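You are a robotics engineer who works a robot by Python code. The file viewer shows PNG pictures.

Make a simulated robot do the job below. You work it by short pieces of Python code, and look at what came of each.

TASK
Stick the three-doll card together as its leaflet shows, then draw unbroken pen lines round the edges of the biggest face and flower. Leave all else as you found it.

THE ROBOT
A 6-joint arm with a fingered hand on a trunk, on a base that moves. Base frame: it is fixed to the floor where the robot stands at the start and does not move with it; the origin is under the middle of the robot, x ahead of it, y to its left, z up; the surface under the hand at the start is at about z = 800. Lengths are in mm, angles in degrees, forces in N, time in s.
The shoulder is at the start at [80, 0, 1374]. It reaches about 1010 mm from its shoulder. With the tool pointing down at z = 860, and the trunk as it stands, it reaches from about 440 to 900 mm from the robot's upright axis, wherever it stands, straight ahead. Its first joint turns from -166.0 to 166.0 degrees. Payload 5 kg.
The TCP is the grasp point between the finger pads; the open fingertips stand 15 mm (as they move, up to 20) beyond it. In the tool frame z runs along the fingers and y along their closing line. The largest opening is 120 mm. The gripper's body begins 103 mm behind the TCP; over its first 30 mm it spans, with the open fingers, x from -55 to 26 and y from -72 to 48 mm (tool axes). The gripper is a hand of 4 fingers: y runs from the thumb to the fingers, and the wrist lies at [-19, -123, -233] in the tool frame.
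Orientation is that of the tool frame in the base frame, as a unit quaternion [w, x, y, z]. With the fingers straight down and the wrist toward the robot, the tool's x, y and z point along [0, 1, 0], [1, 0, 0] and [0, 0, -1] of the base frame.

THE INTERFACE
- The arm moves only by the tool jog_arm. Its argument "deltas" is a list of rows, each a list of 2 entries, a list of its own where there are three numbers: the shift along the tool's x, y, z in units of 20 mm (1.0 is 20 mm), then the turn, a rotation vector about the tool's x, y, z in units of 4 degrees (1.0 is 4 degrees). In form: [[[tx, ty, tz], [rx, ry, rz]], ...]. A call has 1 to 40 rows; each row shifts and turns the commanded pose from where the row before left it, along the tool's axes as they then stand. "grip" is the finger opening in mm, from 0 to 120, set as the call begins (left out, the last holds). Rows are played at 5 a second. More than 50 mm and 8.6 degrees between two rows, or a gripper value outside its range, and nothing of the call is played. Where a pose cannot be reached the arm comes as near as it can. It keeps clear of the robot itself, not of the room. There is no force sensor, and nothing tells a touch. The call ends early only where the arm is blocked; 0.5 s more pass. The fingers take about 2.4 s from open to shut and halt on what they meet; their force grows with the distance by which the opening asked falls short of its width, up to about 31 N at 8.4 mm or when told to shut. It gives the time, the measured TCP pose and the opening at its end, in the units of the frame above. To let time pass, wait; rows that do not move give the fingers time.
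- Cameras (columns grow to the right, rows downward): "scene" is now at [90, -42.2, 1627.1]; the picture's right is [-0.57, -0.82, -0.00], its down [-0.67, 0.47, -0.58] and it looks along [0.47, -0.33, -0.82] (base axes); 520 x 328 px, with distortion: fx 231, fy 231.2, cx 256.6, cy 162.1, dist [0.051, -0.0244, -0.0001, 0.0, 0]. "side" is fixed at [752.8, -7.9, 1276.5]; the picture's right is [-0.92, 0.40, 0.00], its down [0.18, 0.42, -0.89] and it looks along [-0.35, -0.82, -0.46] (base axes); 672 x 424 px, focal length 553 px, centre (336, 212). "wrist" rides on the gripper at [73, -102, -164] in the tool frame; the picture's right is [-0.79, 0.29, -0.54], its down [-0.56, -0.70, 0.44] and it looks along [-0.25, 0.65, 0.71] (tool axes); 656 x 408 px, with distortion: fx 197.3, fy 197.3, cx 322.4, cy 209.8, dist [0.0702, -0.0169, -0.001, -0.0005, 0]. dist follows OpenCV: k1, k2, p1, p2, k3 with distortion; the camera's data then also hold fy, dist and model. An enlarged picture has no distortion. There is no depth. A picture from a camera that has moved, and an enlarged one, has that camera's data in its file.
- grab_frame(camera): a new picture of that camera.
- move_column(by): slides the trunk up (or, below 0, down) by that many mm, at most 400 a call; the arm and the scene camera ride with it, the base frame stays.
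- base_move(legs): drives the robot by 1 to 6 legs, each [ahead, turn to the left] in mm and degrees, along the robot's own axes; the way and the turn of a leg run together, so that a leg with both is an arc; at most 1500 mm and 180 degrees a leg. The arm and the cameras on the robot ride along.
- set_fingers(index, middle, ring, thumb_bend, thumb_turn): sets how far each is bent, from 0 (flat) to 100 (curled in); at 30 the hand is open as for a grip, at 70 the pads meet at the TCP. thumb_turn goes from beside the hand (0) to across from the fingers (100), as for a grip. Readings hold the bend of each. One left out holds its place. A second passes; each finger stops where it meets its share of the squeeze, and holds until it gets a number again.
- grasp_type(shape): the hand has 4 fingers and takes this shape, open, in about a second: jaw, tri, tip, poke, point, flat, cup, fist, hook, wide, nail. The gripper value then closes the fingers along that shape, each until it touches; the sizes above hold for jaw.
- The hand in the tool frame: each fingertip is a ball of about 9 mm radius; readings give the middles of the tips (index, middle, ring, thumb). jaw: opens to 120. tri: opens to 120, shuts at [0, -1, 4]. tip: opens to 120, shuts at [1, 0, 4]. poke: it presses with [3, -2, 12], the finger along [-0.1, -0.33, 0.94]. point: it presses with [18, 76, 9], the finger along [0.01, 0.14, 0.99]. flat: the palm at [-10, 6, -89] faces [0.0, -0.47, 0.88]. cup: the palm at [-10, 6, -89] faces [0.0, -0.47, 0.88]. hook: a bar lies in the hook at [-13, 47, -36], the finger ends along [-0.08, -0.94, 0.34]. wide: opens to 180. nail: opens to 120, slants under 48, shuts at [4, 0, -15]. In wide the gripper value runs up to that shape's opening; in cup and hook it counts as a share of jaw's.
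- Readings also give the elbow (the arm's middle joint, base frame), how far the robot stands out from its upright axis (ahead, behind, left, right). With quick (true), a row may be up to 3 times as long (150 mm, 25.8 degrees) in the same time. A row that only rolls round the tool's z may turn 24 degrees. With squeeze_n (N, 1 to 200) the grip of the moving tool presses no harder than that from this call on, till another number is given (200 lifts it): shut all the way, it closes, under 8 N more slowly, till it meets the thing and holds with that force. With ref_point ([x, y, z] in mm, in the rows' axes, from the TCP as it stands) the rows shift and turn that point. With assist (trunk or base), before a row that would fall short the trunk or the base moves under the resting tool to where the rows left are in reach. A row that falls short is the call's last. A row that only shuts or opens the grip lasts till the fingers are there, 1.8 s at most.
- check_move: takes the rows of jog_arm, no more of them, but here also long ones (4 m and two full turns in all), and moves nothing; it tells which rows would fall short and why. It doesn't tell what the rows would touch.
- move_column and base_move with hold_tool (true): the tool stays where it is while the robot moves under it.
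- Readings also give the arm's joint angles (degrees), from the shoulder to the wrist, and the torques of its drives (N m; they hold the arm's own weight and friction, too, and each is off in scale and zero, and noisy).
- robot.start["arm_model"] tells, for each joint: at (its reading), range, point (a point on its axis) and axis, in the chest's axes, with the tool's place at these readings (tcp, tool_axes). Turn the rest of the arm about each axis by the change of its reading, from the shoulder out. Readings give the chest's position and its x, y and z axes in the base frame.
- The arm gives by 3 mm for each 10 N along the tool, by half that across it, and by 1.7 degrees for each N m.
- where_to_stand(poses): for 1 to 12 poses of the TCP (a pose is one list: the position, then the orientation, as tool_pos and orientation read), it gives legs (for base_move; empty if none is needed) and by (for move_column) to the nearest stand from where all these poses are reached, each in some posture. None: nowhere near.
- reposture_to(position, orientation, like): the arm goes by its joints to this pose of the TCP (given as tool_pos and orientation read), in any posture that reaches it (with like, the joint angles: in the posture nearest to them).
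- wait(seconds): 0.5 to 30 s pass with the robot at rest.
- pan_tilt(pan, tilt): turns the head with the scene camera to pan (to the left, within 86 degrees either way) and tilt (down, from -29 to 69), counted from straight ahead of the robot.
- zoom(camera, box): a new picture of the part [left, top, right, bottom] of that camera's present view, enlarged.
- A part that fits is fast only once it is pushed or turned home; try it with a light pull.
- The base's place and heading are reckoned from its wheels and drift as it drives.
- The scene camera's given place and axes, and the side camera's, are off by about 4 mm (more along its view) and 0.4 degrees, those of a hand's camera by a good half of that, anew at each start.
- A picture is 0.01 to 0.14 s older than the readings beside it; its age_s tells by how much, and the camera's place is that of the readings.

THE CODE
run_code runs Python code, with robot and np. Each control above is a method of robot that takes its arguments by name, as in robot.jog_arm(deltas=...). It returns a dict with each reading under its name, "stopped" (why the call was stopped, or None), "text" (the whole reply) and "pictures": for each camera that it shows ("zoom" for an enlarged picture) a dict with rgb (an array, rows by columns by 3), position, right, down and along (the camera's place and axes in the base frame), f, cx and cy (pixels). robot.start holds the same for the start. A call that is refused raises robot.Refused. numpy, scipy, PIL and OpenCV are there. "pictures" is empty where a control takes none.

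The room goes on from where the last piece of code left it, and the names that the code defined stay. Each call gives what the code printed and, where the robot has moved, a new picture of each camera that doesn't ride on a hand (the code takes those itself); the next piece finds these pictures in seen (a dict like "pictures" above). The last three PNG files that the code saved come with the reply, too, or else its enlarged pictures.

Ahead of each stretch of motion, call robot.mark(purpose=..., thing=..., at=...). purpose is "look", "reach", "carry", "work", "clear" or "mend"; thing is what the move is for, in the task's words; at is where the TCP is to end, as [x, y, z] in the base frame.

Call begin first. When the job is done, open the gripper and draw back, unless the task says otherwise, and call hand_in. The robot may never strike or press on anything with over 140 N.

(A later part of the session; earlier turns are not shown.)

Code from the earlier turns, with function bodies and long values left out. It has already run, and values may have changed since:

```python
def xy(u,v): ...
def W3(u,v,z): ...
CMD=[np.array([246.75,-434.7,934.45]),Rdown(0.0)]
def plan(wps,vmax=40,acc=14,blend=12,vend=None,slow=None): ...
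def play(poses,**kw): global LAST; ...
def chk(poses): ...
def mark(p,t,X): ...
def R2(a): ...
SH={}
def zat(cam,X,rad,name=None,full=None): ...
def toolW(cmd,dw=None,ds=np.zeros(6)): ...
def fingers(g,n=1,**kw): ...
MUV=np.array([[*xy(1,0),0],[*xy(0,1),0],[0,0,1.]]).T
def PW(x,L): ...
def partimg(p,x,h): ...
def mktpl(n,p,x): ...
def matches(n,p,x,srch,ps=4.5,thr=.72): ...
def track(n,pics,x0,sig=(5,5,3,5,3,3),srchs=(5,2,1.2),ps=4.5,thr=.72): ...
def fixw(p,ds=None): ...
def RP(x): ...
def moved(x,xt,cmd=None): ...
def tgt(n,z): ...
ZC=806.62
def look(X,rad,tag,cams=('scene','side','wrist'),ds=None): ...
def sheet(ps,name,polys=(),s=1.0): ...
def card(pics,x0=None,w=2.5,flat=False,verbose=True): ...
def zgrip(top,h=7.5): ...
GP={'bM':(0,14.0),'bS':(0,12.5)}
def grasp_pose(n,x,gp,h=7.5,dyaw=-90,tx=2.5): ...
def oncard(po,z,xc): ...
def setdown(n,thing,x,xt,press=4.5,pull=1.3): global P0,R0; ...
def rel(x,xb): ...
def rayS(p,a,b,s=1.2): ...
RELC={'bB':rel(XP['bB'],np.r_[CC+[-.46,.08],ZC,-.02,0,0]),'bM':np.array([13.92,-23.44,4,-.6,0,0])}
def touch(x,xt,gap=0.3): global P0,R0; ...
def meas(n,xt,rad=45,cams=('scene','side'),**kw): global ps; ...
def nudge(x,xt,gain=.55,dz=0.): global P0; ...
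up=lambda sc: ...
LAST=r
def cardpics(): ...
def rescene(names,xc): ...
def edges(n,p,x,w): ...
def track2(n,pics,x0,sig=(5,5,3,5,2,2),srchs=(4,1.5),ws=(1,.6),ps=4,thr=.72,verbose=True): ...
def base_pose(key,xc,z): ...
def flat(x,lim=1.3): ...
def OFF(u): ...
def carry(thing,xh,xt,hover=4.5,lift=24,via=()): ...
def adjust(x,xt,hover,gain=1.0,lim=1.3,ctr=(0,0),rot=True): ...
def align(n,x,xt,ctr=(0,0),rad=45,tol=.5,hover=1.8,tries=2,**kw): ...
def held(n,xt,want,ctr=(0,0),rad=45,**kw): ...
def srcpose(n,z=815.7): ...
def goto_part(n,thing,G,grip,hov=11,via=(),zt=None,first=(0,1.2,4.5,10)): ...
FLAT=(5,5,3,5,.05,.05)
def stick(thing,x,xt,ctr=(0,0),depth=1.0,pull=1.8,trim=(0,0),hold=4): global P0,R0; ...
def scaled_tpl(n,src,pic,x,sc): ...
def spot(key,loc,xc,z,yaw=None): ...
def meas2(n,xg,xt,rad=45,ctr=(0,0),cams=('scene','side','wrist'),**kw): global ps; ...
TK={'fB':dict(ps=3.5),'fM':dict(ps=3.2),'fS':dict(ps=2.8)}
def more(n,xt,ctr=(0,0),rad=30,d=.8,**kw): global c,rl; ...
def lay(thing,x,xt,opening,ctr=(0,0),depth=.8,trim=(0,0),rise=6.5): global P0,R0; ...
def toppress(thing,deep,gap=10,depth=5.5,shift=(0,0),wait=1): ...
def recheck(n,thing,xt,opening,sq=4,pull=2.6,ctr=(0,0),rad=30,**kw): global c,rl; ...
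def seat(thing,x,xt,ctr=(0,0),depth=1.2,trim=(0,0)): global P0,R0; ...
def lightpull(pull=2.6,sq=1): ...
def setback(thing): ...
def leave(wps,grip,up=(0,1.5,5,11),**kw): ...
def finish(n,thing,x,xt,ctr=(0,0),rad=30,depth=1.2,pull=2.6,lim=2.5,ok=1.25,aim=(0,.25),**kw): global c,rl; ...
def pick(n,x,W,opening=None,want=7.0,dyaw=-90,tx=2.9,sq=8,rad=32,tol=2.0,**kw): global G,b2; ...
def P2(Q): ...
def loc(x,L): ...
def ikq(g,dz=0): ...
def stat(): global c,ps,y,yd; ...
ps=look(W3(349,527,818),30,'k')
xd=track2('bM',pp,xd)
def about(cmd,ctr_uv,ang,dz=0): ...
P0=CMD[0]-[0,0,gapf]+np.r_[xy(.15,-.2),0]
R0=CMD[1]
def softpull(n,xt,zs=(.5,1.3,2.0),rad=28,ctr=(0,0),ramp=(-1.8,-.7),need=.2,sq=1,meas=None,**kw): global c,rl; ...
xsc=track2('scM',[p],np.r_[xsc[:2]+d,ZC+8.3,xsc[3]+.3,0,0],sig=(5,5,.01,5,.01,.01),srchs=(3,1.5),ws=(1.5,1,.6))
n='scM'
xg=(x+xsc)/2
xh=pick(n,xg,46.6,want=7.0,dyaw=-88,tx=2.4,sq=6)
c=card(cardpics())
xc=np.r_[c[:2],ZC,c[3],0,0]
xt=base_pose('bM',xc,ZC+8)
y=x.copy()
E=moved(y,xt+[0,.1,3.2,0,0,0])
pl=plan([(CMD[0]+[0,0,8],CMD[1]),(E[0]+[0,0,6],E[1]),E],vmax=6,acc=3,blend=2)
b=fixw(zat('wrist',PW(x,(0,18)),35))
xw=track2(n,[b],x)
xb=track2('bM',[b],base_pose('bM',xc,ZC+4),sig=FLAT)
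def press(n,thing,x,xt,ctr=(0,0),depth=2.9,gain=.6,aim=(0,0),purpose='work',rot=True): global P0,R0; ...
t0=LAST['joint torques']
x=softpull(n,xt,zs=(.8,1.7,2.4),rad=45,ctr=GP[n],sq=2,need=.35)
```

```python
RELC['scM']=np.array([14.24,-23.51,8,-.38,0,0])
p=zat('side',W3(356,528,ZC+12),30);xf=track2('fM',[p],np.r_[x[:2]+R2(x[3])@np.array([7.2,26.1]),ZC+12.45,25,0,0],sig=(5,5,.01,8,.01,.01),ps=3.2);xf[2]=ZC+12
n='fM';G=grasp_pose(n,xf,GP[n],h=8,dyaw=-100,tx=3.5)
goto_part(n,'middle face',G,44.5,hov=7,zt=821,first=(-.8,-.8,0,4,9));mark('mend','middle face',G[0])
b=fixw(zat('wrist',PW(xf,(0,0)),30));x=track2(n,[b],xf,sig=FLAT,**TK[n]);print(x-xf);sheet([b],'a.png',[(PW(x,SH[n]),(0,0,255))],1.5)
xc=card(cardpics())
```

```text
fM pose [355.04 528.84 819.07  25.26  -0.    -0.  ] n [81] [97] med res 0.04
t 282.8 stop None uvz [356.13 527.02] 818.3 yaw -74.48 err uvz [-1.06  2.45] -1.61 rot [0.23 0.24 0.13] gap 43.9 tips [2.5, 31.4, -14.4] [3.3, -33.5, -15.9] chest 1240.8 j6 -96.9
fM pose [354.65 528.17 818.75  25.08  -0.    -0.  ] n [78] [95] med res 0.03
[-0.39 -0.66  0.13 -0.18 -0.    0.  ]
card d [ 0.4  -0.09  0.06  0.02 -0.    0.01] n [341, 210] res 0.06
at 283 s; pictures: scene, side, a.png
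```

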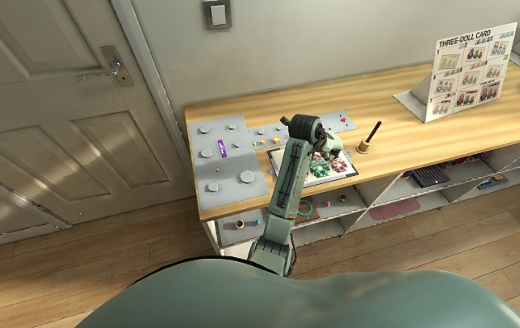

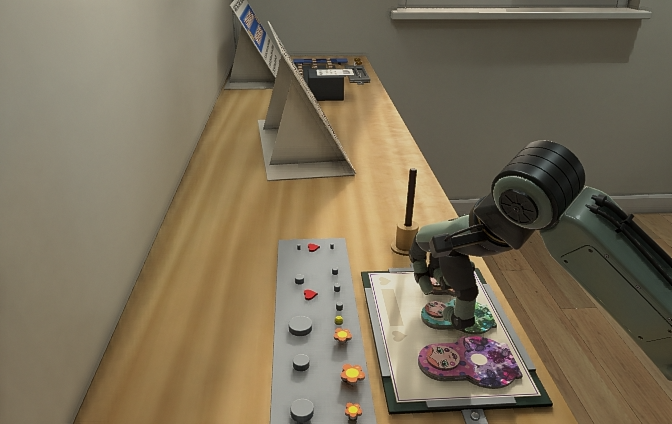

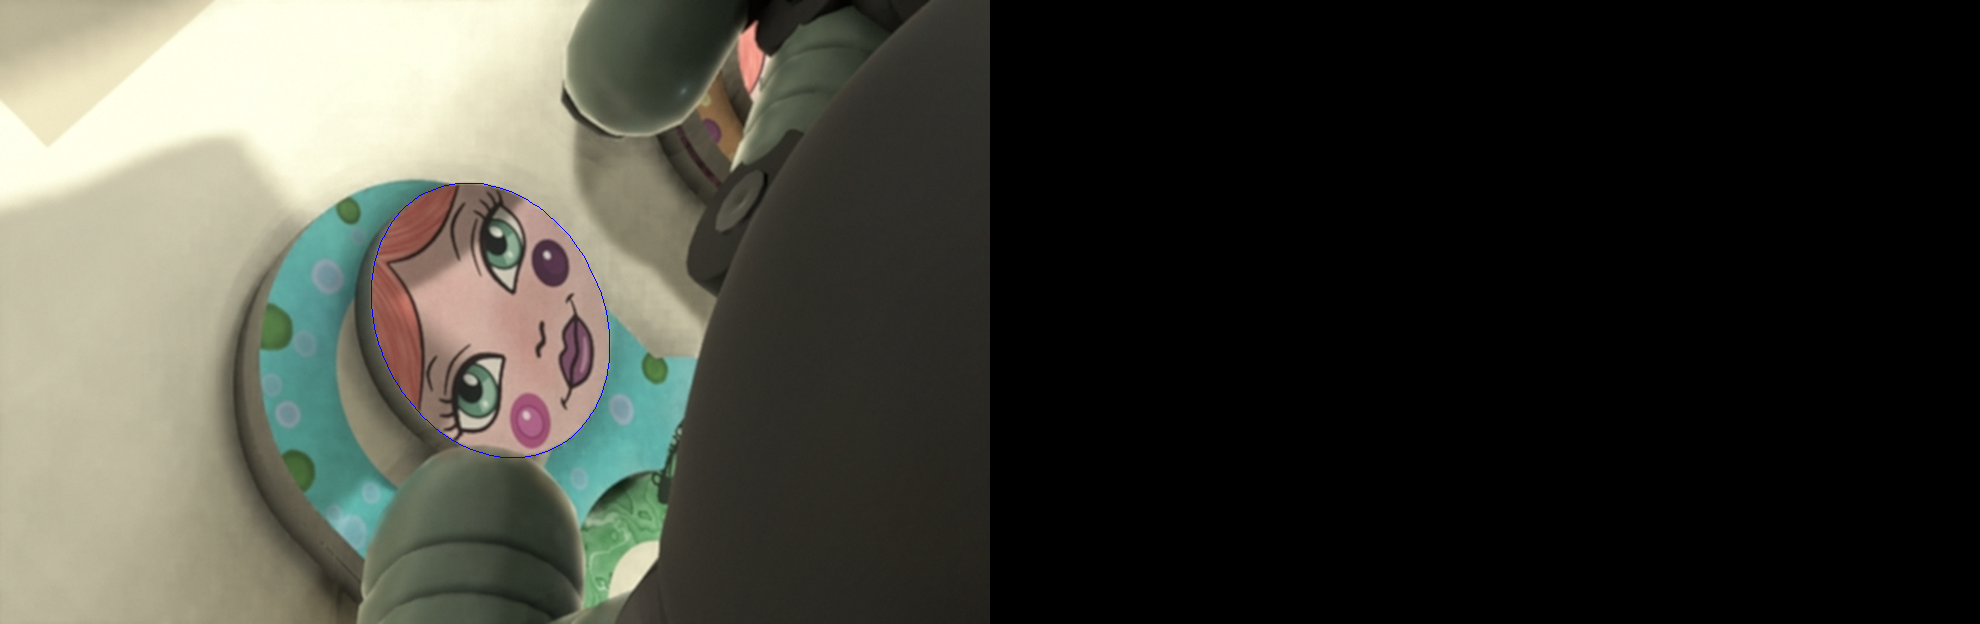

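```python
xh=pick(n,x,31.7,opening=33,want=6.9,dyaw=-100,tx=3.5,sq=5)
play([(CMD[0]+[0,0,d],CMD[1]) for d in(.7,1.5,2.1,2.1)])
c=card(cardpics());xc=np.r_[c[:2],ZC,c[3],0,0];xt=spot('scM',(-.42,24.6),xc,ZC+12);print(xt)
x=meas2(n,xh+[0,0,1.8,0,0,0],xt,rad=30,cams=('scene','side'))
pp=look(PW(xd,(0,5)),55,'k',('scene','side'))
print(rel(track2('bM',pp,base_pose('bM',xc,ZC+4)),c),rel(track2('scM',pp,base_pose('scM',xc,ZC+8)),c))
```

```text
t 283.9 stop None uvz [355.98 526.23] 811.2 yaw -74.6 err uvz [-0.81  2.32] -1.93 rot [0.35 0.35 0.19] gap 33.0 tips [2.7, 25.2, -14.9] [3.5, -27.0, -17.3] chest 1240.8 j6 -96.1
fM pose [354.89 527.97 818.94  24.95  -0.     0.  ] n [75] [88] med res 0.04
part in tool [ 3.24  0.18 -7.09]
t 285.4 stop None uvz [355.57 525.88] 812.0 yaw -74.6 err uvz [-1.21  1.97] -1.13 rot [0.34 0.24 0.19] gap 23.9 tips [3.8, 21.5, -14.2] [2.4, -22.4, -16.1] chest 1240.8 j6 -96.1
fM pose [353.08 528.02 818.31  24.78  -0.24   0.32] n [55] [79] med res 0.04
held in tool [ 3.75 -1.55 -6.46]
t 286.7 stop None uvz [357.02 526.28] 813.5 yaw -74.6 err uvz [0.24 2.37] -1.73 rot [0.34 0.24 0.19] gap 12.2 tips [4.7, 13.8, -14.9] [3.5, -17.1, -17.0] chest 1240.8 j6 -96.3
card d [-0.63 -0.39  0.09  0.01 -0.01  0.01] n [342, 210] res 0.06
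[346.25 526.91 818.62   0.01   0.     0.  ]
fM pose [351.83 528.29 818.52  25.12  -0.09  -0.21] n [20, 13] [42, 40] med res 0.08
   off [ 5.58  1.38 -0.1  25.11 -0.09 -0.21] at grip/ctr [5.58 1.38] -0.1
bM pose [346.53 501.82 810.63   0.14  -0.19   0.14] n [227, 145] [175, 180] med res 0.04
scM pose [346.46 502.4  814.63   0.15  -0.03   0.78] n [13, 0] [69, 100] med res 0.09
[ 14.26 -23.99   3.92   0.13  -0.18   0.13] [ 14.19 -23.41   7.92   0.14  -0.02   0.77]
at 287 s; pictures: scene, side, 1159_zoom.png, 1161_zoom.png, 1163_zoom.png
```

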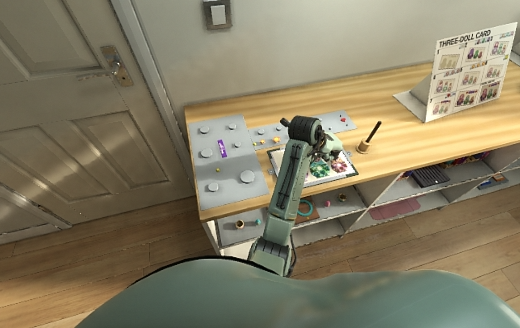

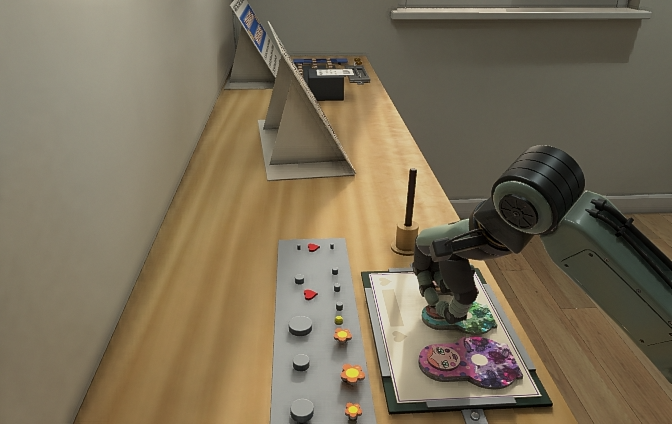

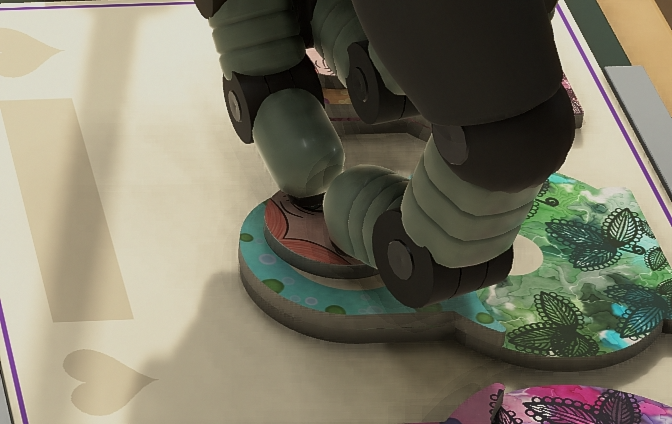

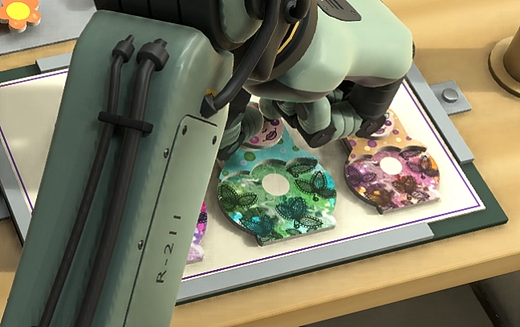

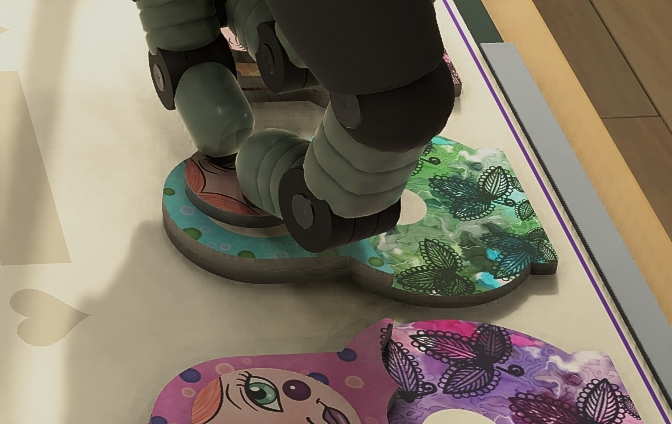

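```python
xf=x.copy();xf[2]=ZC+12;xf[4:]=0;G=grasp_pose(n,xf,GP[n],h=15-7.6,dyaw=-100,tx=3.3)
mark('mend','middle face',G[0]);P=CMD[0].copy()
play([(P+[0,0,1.5],CMD[1]),(P+[0,0,2.5],CMD[1]),(G[0]+[0,0,5.5],G[1]),(G[0]+[0,0,4],G[1]),(G[0]+[0,0,1.5],G[1]),G,G],grip=31,squeeze_n=8)
b=fixw(zat('wrist',PW(xf,(0,0)),30));x=track2(n,[b],xf,sig=FLAT,**TK[n]);T=toolW(CMD);print(T[1].T@(PW(x,(0,0))-T[0]))
ps=look(PW(xf,(0,0)),30,'k',('scene','side'));y=track2(n,ps,xf,**TK[n]);sheet([b]+ps,'a.png',[(PW(y,SH[n]),(0,0,255))],1.4)
```

```text
t 288.8 stop None uvz [353.74 525.97] 810.4 yaw -74.6 err uvz [-0.18  1.77] -1.89 rot [0.34 0.24 0.15] gap 30.2 tips [4.1, 23.7, -14.9] [3.0, -24.8, -16.3] chest 1240.8 j6 -96.0
fM pose [351.34 527.87 819.49  25.07  -0.     0.  ] n [73] [84] med res 0.03
[ 3.02 -0.58 -8.47]
fM pose [351.76 528.28 818.64  25.23  -0.13  -0.17] n [68, 57] [50, 76] med res 0.04
at 289 s; pictures: scene, side, a.png
```

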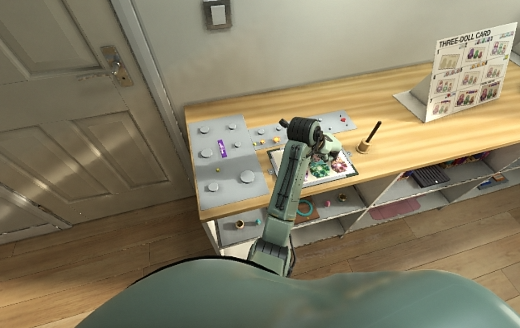

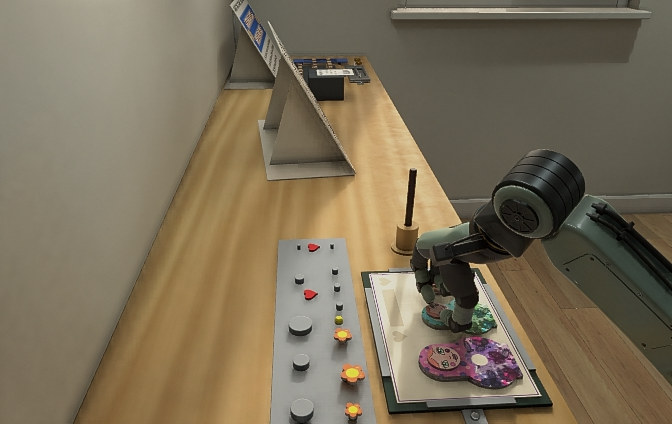

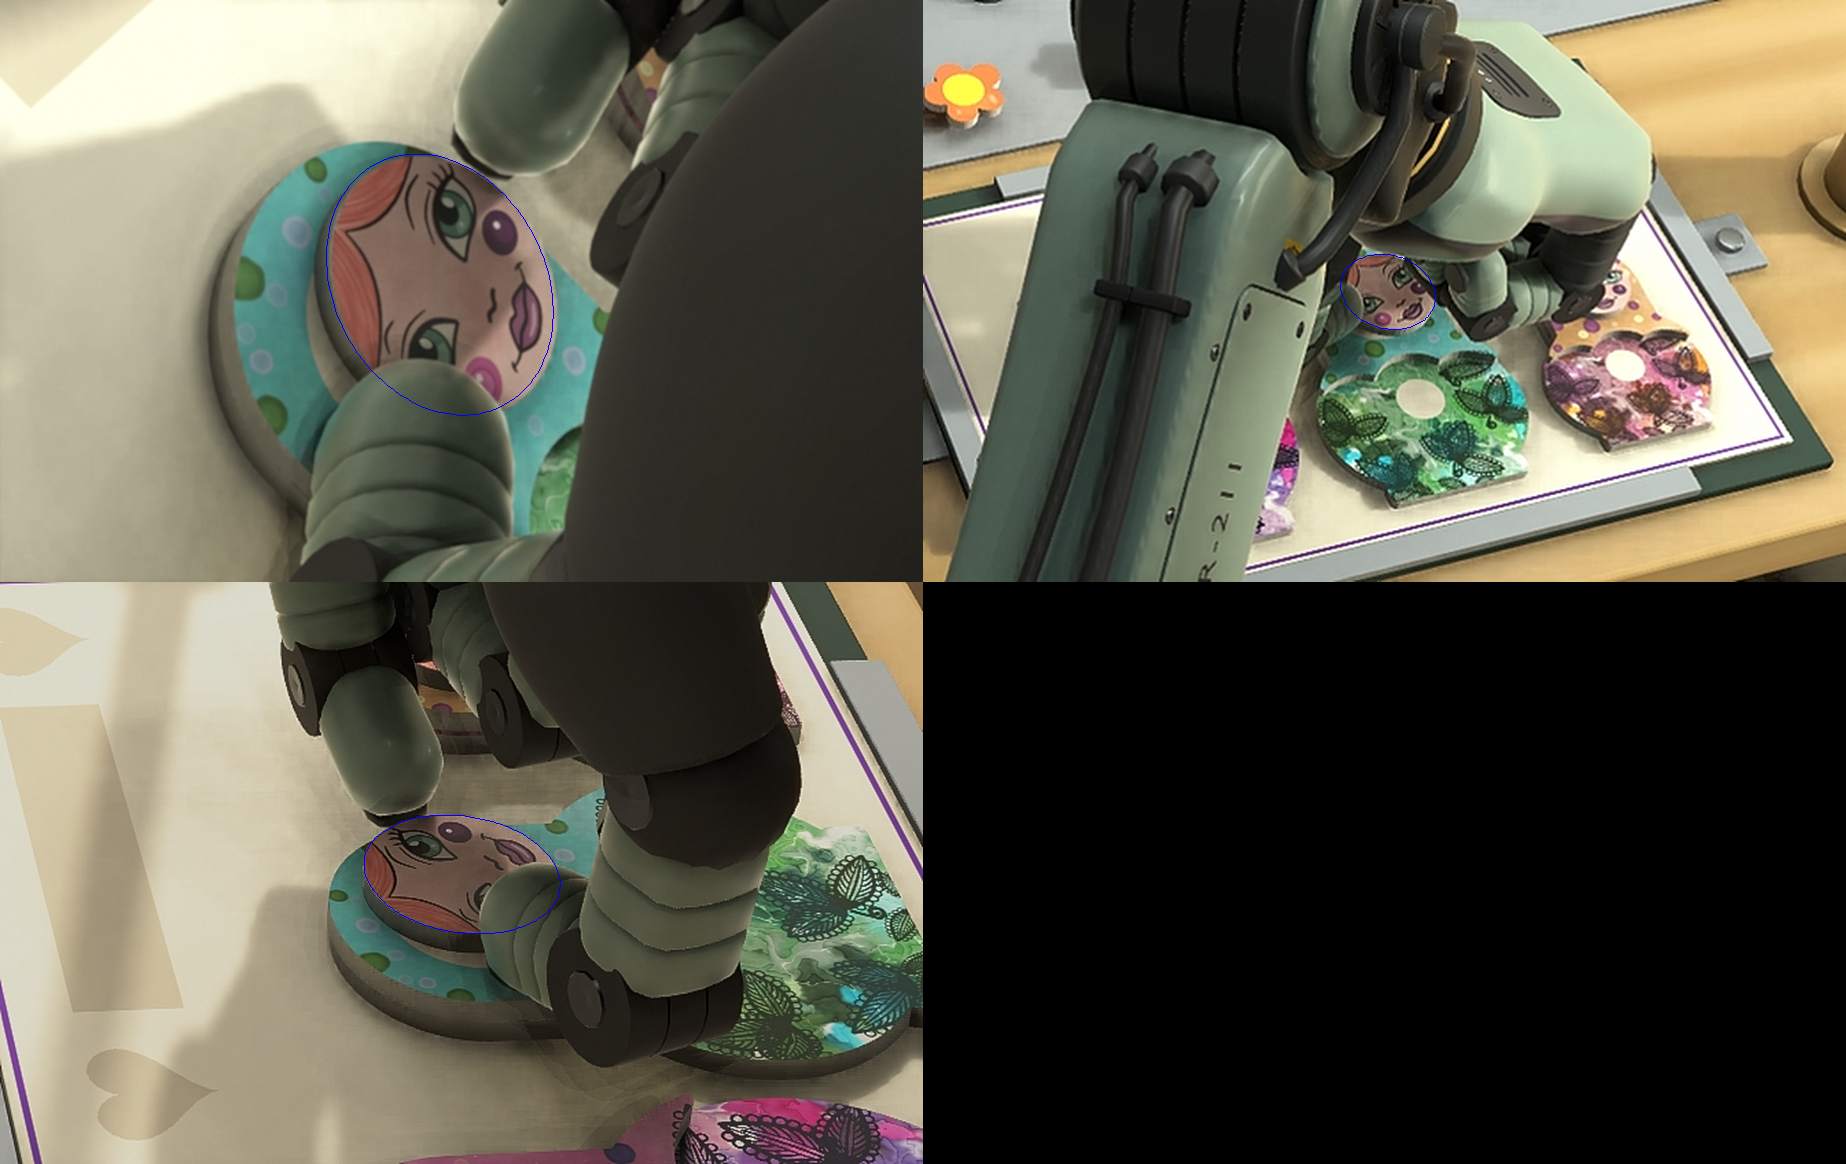

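```python
r=fingers(0,squeeze_n=3)
def dolls():
    global x,c,xb_,xs_
    x=meas2('fM',x,xt,rad=30,cams=('scene','side'));c=card(cardpics());pp=look(PW(xd,(0,5)),55,'k',('scene','side'));cf=np.r_[c[:2],ZC,c[3],0,0]
    xb_=track2('bM',pp,base_pose('bM',cf,ZC+4),verbose=False);xs_=track2('scM',pp,base_pose('scM',cf,ZC+8),verbose=False)
    print('face',rel(x,c),'\nscarf',rel(xs_,c),'\nbody',rel(xb_,c))
x=y;dolls()
if abs(r['finger_gap']-23.3)<1.5:
    play([(CMD[0]+[0,0,d],CMD[1]) for d in(.6,1.2,1.5,1.5)]);dolls()
```

```text
t 289.9 stop None uvz [353.89 526.14] 810.6 yaw -74.6 err uvz [-0.03  1.93] -1.69 rot [0.34 0.24 0.15] gap 24.5 tips [4.3, 22.0, -14.4] [2.6, -22.7, -16.2] chest 1240.8 j6 -96.0
fM pose [351.47 528.13 818.55  24.91  -0.27  -0.18] n [60, 44] [51, 68] med res 0.06
   off [ 5.23  1.23 -0.07 24.9  -0.27 -0.18] at grip/ctr [5.23 1.23] -0.07
card d [-0.55 -0.45 -0.01  0.01 -0.01  0.01] n [340, 212] res 0.05
face [19.12  2.38 11.94 24.9  -0.3  -0.13] 
scarf [ 14.28 -23.42   8.     0.02  -0.2    0.49] 
body [ 14.29 -23.96   3.94   0.19  -0.19   0.1 ]
t 291.1 stop None uvz [354.07 527.15] 812.4 yaw -74.6 err uvz [0.15 2.94] -1.39 rot [0.34 0.24 0.15] gap 24.2 tips [4.7, 21.2, -14.1] [2.6, -22.7, -16.2] chest 1240.8 j6 -96.2
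fM pose [351.26 528.21 819.32  25.06   0.26  -0.95] n [60, 40] [46, 65] med res 0.11
   off [ 5.01  1.31  0.7  25.05  0.26 -0.95] at grip/ctr [5.01 1.31] 0.7
card d [-0.73 -0.27  0.77  0.06  0.02 -0.24] n [344, 212] res 0.06
face [19.15  2.27 11.85 25.01  0.08 -0.75] 
scarf [ 14.34 -23.43   7.73  -0.24  -0.31  -0.06] 
body [ 14.24 -23.96   3.93   0.19  -0.25   0.16]
at 291 s; pictures: scene, side, 1192_zoom.png, 1194_zoom.png, 1196_zoom.png
```

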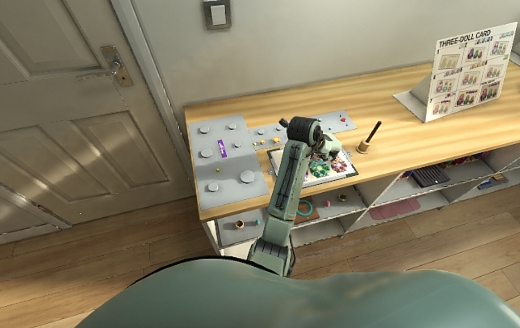

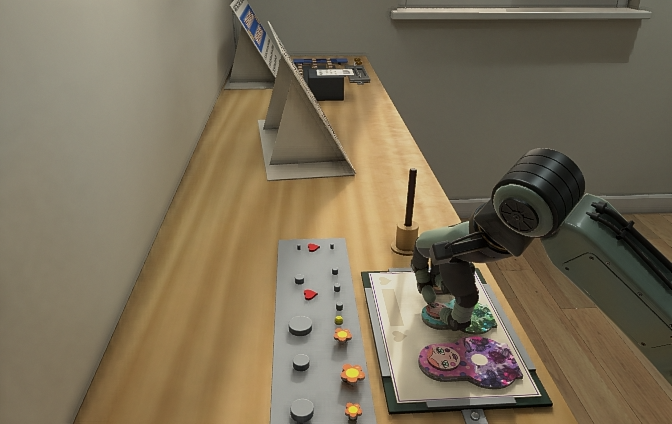

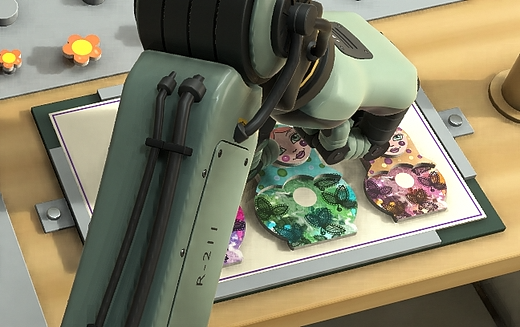

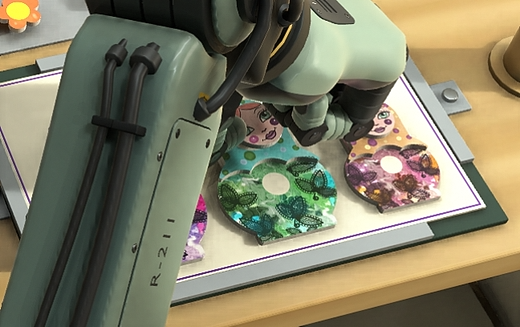

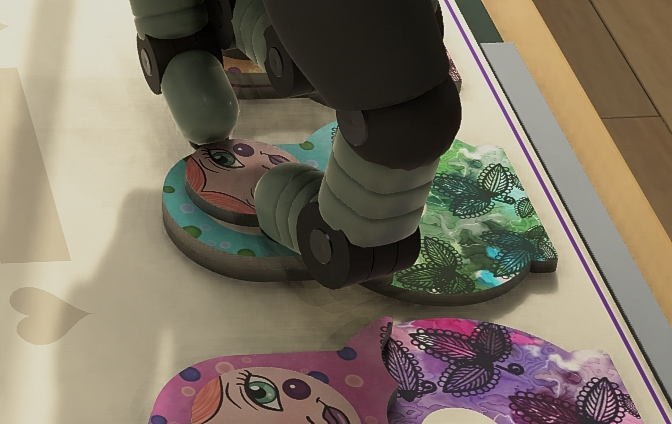

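```python
c0=list(CMD);fc=x[:2].copy()
r=play([about(c0,fc,a,0) for a in(-1.5,-3.2,-5,-6.5,-7.5,-7.5)],grip=0,squeeze_n=5);print(r['joint torques']);x[3]-=3;dolls()
```

```text
t 292.3 stop None uvz [351.59 525.75] 812.8 yaw -82.18 err uvz [-1.94  1.72] -0.99 rot [-0.11  0.13  0.07] gap 24.2 tips [4.1, 22.2, -13.9] [2.7, -22.1, -16.3] chest 1240.5 j6 -98.6
[-0.76, 25.8, -0.07, 9.63, -0.56, 0.39, 0.05]
fM pose [351.28 528.27 818.98  24.95   0.31  -1.03] n [60, 35] [53, 67] med res 0.08
   off [ 5.03  1.36  0.36 24.93  0.31 -1.03] at grip/ctr [5.03 1.36] 0.36
card d [-0.68 -0.19  0.48 -0.    0.03 -0.16] n [335, 192] res 0.05
face [19.1   2.27 11.82 24.95  0.08 -0.92] 
scarf [ 14.19 -23.47   7.89  -0.25  -0.07   0.33] 
body [ 14.28 -23.98   3.92   0.2   -0.26   0.09]
at 292 s; pictures: scene, side, 1205_zoom.png, 1207_zoom.png, 1209_zoom.png
```

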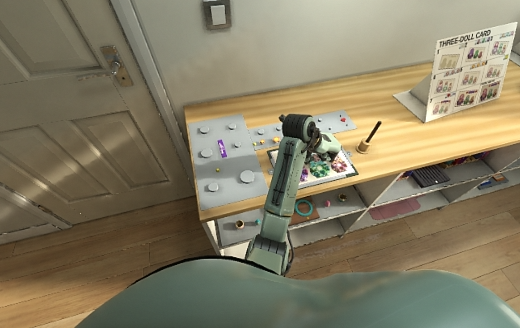

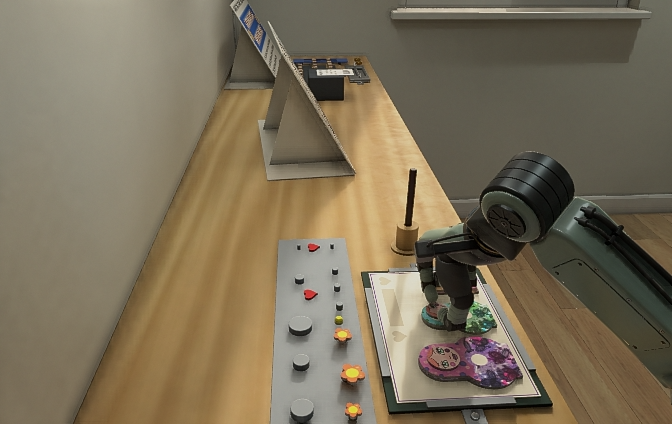

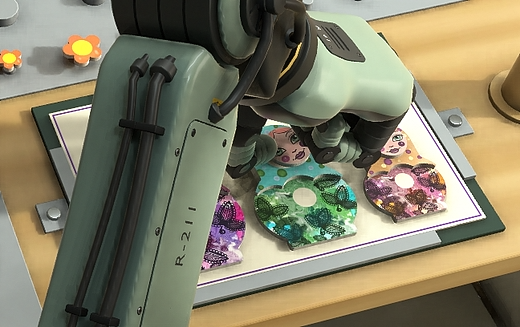

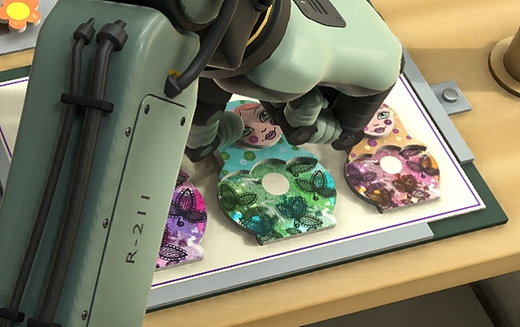

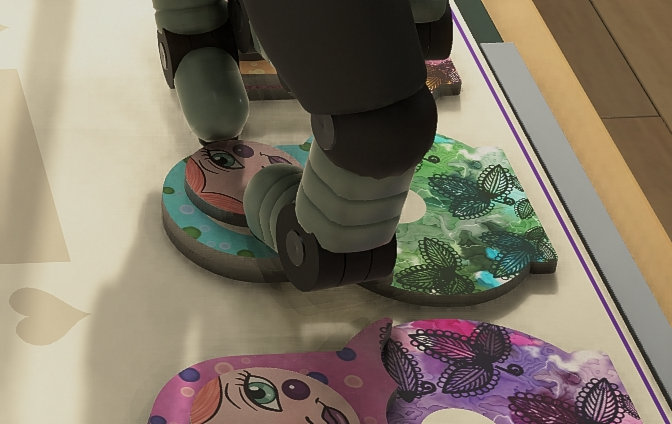

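```python
c0=list(CMD)
def tw(a,du,dz=0):
    p,R=about(c0,fc,a,dz);return p+np.r_[xy(du,0),0],R
r=play([tw(0,0,-.3)]+[tw(a,du,-.3) for a,du in((-1,-.3),(-2.5,-.7),(-4,-1.1),(-5.5,-1.4),(-6,-1.5),(-6,-1.5))],grip=0,squeeze_n=12);print(r['joint torques']);dolls()
```

```text
t 294.2 stop None uvz [349.09 528.06] 811.5 yaw -87.83 err uvz [-2.61  4.13] -1.99 rot [0.03 0.22 0.41] gap 22.7 tips [3.2, 21.0, -13.4] [4.9, -23.5, -16.0] chest 1240.3 j6 -100.9
[0.37, 25.8, -0.36, 9.32, -1.25, 0.56, 0.12]
fM pose [347.94 529.55 818.96  21.57   0.43  -1.4 ] n [55, 28] [49, 54] med res 0.04
   off [ 1.7   2.64  0.34 21.55  0.43 -1.4 ] at grip/ctr [1.7  2.64] 0.34
card d [-0.77  0.    0.2  -0.01  0.04  0.04] n [334, 181] res 0.06
face [15.8   3.36 12.15 21.58  0.11 -1.49] 
scarf [ 14.32 -23.51   7.77  -0.31  -0.11   0.32] 
body [ 14.37 -24.07   3.76   0.17  -0.27   0.14]
at 294 s; pictures: scene, side, 1218_zoom.png, 1220_zoom.png, 1222_zoom.png
```

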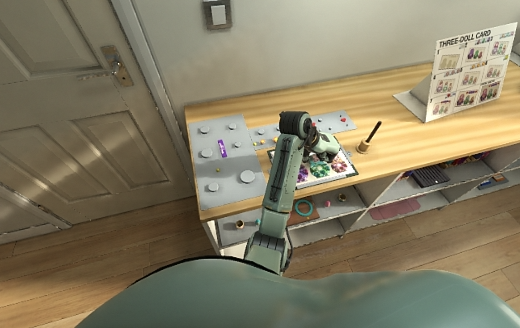

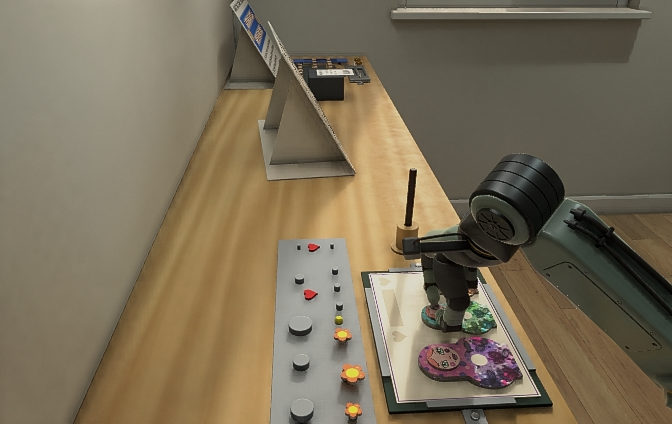

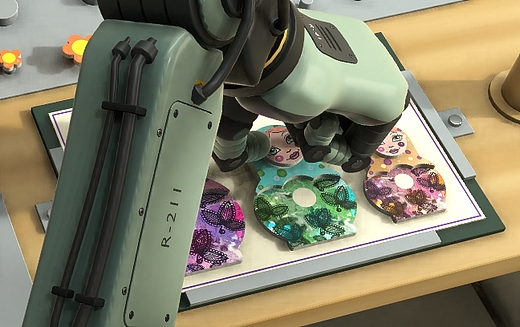

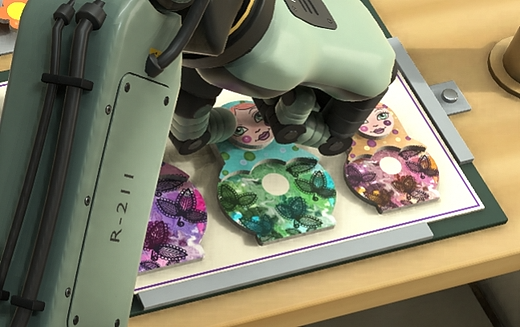

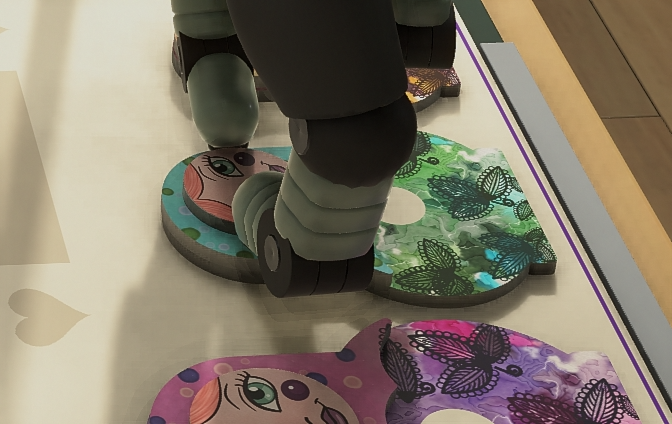

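```python
play([(CMD[0]+[0,0,d],CMD[1]) for d in(.8,1.7,2.2,2.2)],grip=0,squeeze_n=6);x[2]+=2;dolls()
xc=np.r_[c[:2],ZC,c[3],0,0];xt=spot('scM',(-.42,24.6),xc,ZC+12)
y=x.copy();y[4:]=0;E=moved(y,xt+[0,.1,3.2,0,0,0]);print(ikq(E),ikq(E,7))
```

```text
t 295.1 stop None uvz [350.66 526.59] 815.3 yaw -87.95 err uvz [-1.04  2.66] -0.39 rot [0.03 0.22 0.3 ] gap 23.6 tips [3.8, 21.3, -15.3] [4.9, -23.5, -16.0] chest 1240.3 j6 -101.2
fM pose [348.75 529.49 820.84  21.32   0.56  -2.85] n [57, 29] [49, 55] med res 0.07
   off [ 2.5   2.59  2.22 21.31  0.56 -2.85] at grip/ctr [2.5  2.59] 2.22
card d [-0.6  -0.08  0.1  -0.03  0.03  0.03] n [333, 178] res 0.04
face [16.44  3.39 14.13 21.35 -0.02 -2.95] 
scarf [ 14.27 -23.38   7.85   0.01   0.01   0.46] 
body [ 14.3  -23.99   3.9    0.16  -0.28   0.12]
(array([  48.,   28.,    0.,   95.,  -40., -111.,   63.]), np.float64(0.0)) (array([  48.,   28.,    0.,   95.,  -40., -111.,   62.]), np.float64(0.0))
at 295 s; pictures: scene, side, 1231_zoom.png, 1233_zoom.png, 1235_zoom.png
```

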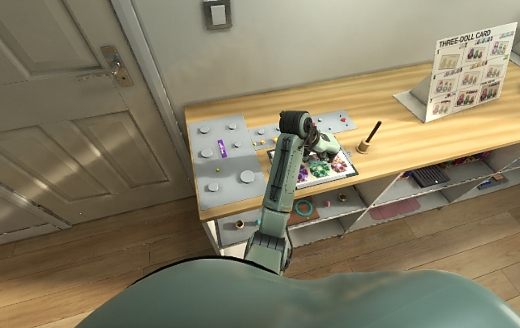

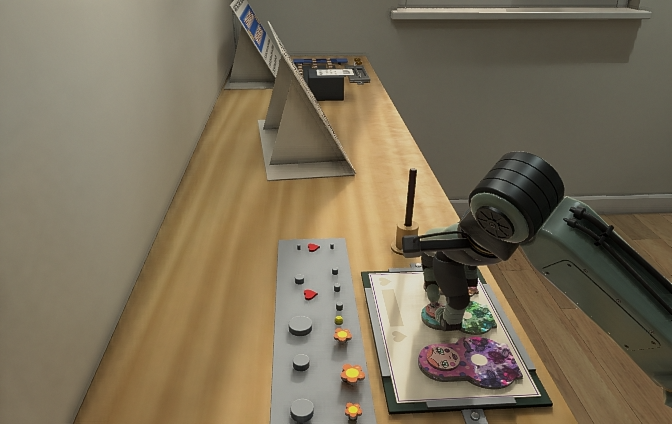

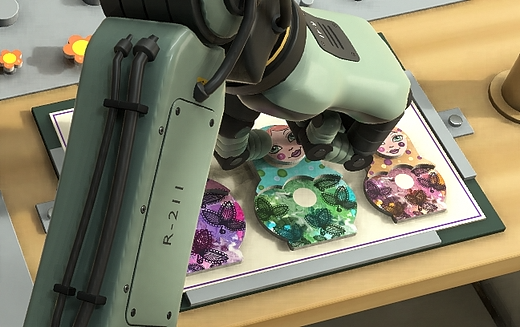

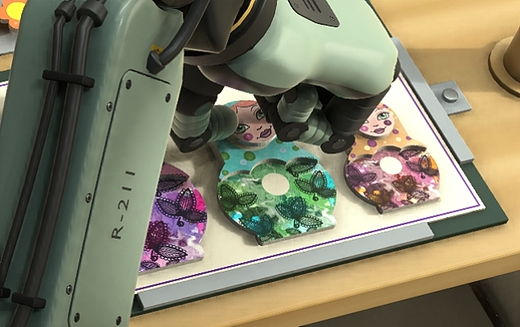

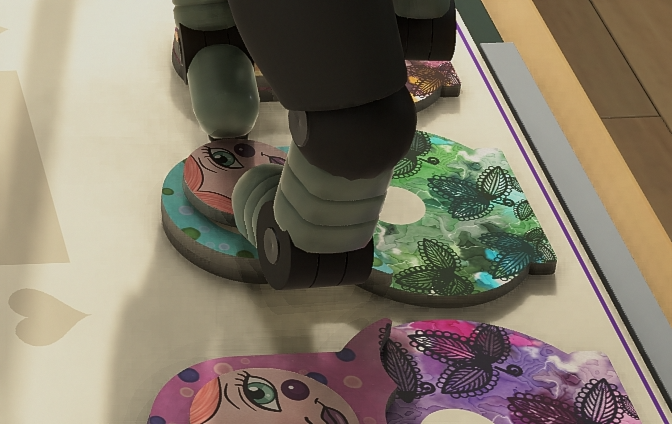

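```python
y=x.copy();y[4]=0;y[5]*=.8;E=moved(y,xt+[0,.1,3.2,0,0,0]);mark('mend','middle face',E[0]-[0,0,3.2])
pl=plan([(CMD[0]+[0,0,7],CMD[1]),(E[0]+[0,0,6],E[1]),E],vmax=12,acc=4,blend=2,slow=(4,3));pl.append(pl[-1]);chk(pl);play(pl)
x=meas2(n,xt+[0,0,3.2,0,0,0],xt,rad=30,cams=('scene','side'))
sheet(ps,'a.png',[(PW(x,SH[n]),(0,0,255))],1.4)
```

```text
9 rows: every row is in reach
fingertips at the last pose, as now bent (base frame): [[369.0, -519.0, 829.0], [371.0, -492.0, 884.0], [355.0, -477.0, 892.0], [397.0, -485.0, 832.0]]
t 297.0 stop None uvz [346.07 524.88] 815.1 yaw -109.13 err uvz [-1.11  3.36] -1.48 rot [0.04 0.4  0.48] gap 23.2 tips [3.8, 21.3, -15.3] [4.9, -23.5, -16.0] chest 1240.3 j6 -111.3
fM pose [344.31 524.05 825.92  -0.15   0.51   0.72] n [20, 0] [46, 14] med res 0.07
   off [-1.98 -3.16  7.3  -0.12  0.51  0.72] at grip/ctr [-1.98 -3.16] 7.3
at 297 s; pictures: scene, side, a.png
```

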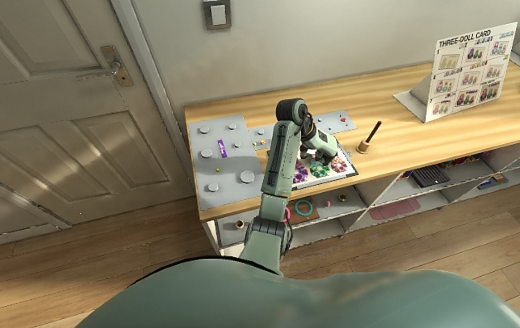

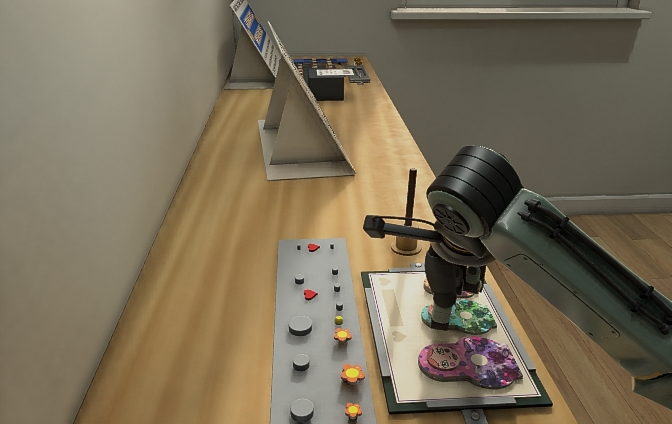

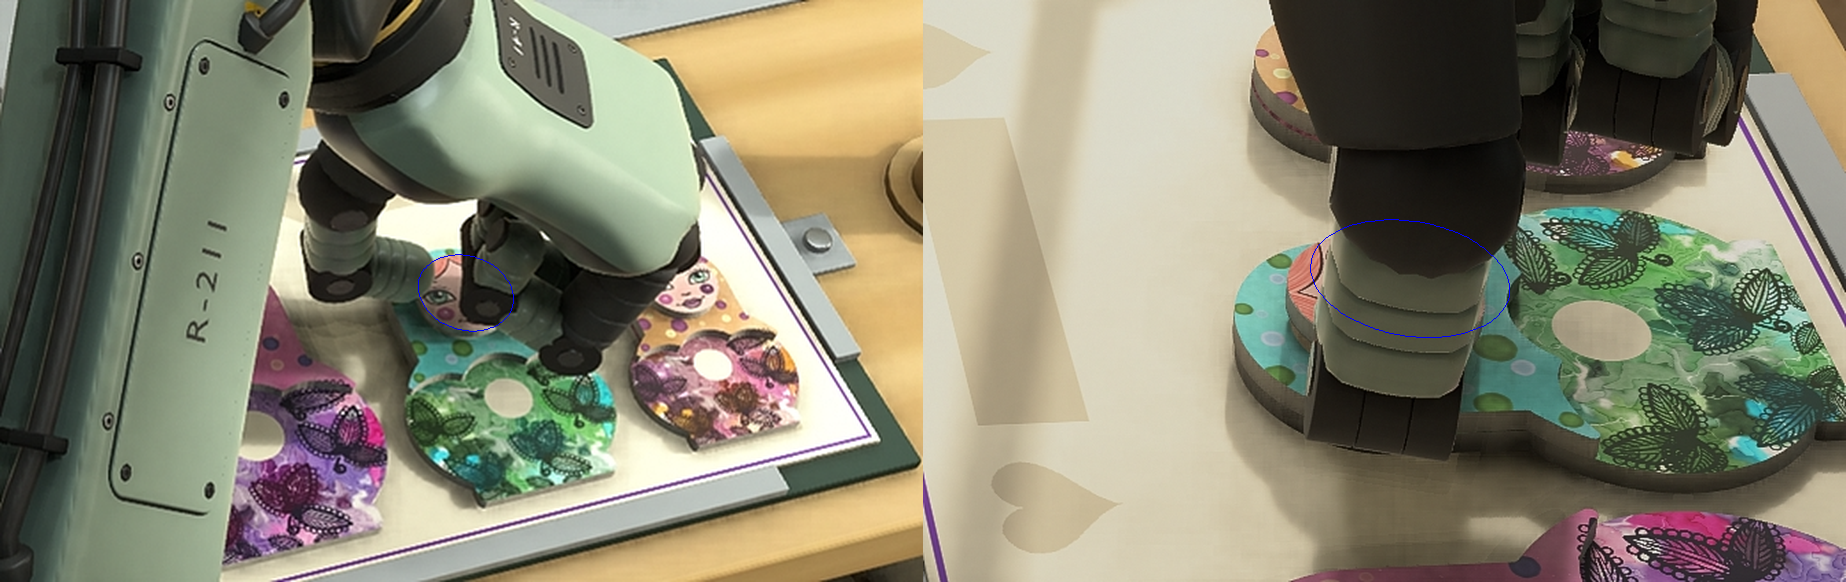

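```python
x=track2(n,ps,xt+[0,0,3.2,0,0,0],sig=(5,5,.05,5,1,1),ps=3.2);x=track2(n,ps,x,sig=(5,5,.5,5,1,1),srchs=(1.5,),ws=(.8,.5),ps=3.2);print(x-xt)
b=fixw(zat('wrist',PW(x,(0,0)),35));xw=track2(n,[b],x,ps=3.2);xs2=track2('scM',[b],base_pose('scM',xc,ZC+8),sig=FLAT);print(xw-xt,xs2-base_pose('scM',xc,ZC+8))
sheet(ps+[b],'a.png',[(PW(x,SH[n]),(0,0,255))],1.4)
```

```text
fM pose [346.52 526.94 821.5    0.16   0.98   0.22] n [22, 0] [45, 37] med res 0.06
fM pose [346.57 526.94 821.44  -0.18   1.04   0.2 ] n [20, 0] [48, 34] med res 0.06
[ 0.29 -0.27  2.82 -0.15  1.04  0.2 ]
fM pose [346.24 526.35 822.24   0.38   0.5    1.08] n [48] [72] med res 0.03
scM pose [347.17 501.03 812.99   0.53  -0.     0.01] n [2] [97] med res 0.06
[-0.05 -0.86  3.62  0.41  0.5   1.08] [ 0.64 -1.57 -1.63  0.94 -0.    0.01]
at 297 s; pictures: a.png
```

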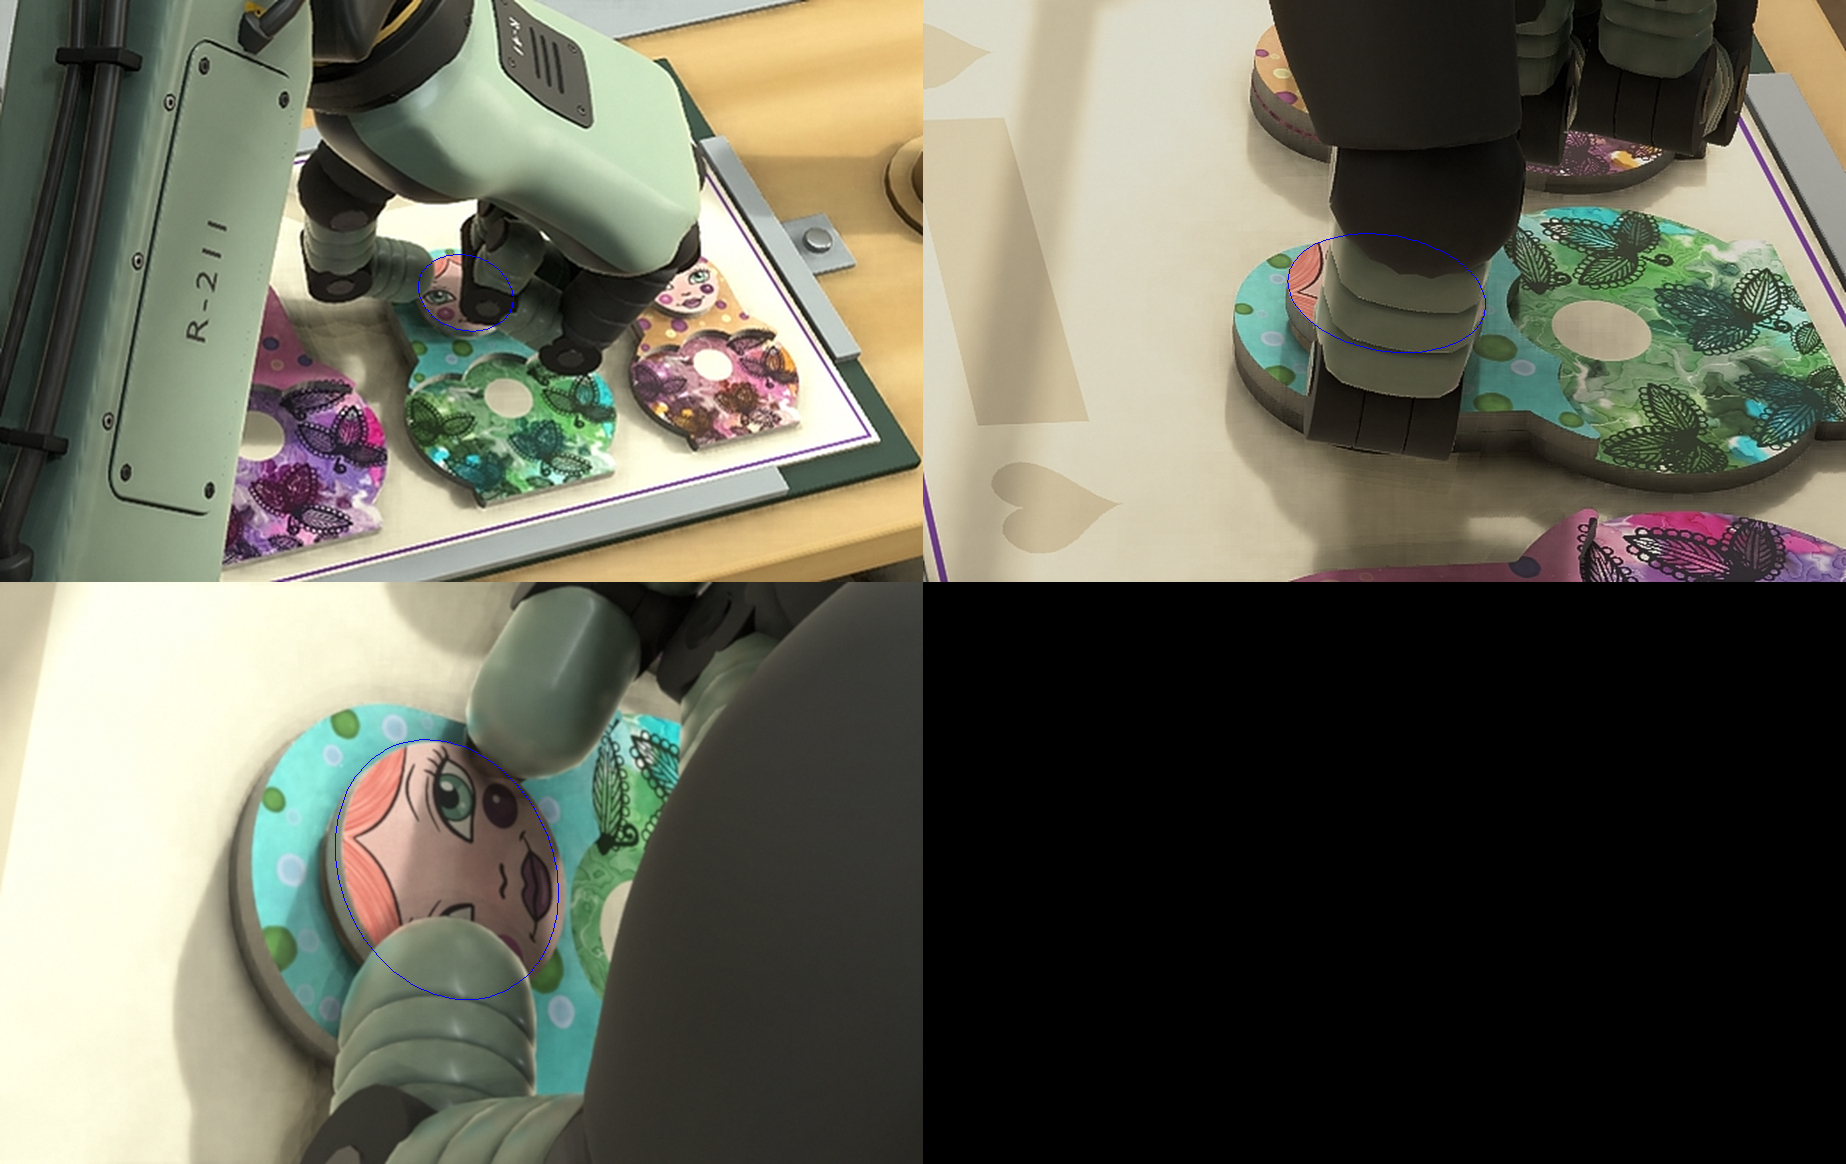

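```python
press(n,'middle face',x,xt,purpose='mend',aim=(0,.2),depth=3.0)
def mfM(xg):
    global ps
    ps=look(PW(xg,(0,0)),30,'h',('scene','side'));y=track2(n,ps,xg,sig=(5,5,.05,5,1,1),ps=3.2,verbose=False);return track2(n,ps,y,sig=(5,5,.5,5,1,1),srchs=(1.5,),ws=(.8,.5),ps=3.2)
x=softpull(n,xt,zs=(.5,1.3,2.0),sq=2,need=.3,meas=mfM)
```

```text
t 298.9 stop None uvz [347.5  524.43] 812.0 yaw -109.24 err uvz [0.48 2.62] 1.23 rot [-0.07  0.44  0.37] gap 23.3 tips [3.8, 21.3, -15.3] [4.9, -23.5, -16.0] chest 1240.4 j6 -110.8
[0.9, 24.58, -0.12, 8.24, -0.88, 0.26, -0.01]
t 300.2 stop None uvz [345.62 523.13] 811.8 yaw -109.02 err uvz [-1.4   1.32] -2.47 rot [0.07 0.51 0.59] gap 23.6 tips [3.8, 21.3, -15.3] [4.9, -23.5, -16.0] chest 1240.3 j6 -111.1
fM pose [346.19 527.18 819.12   0.57   0.76  -0.29] n [24, 1] [35, 35] med res 0.04
card d [-0.69 -0.4   0.72  0.    0.37  0.01] n [322, 185] res 0.04
   on card [13.97  1.46 11.78  0.57  0.39 -0.3 ] card lift here 0.72 part lift 0.5
at 300 s; pictures: scene, side, 1251_zoom.png, 1252_zoom.png, 1254_zoom.png
```

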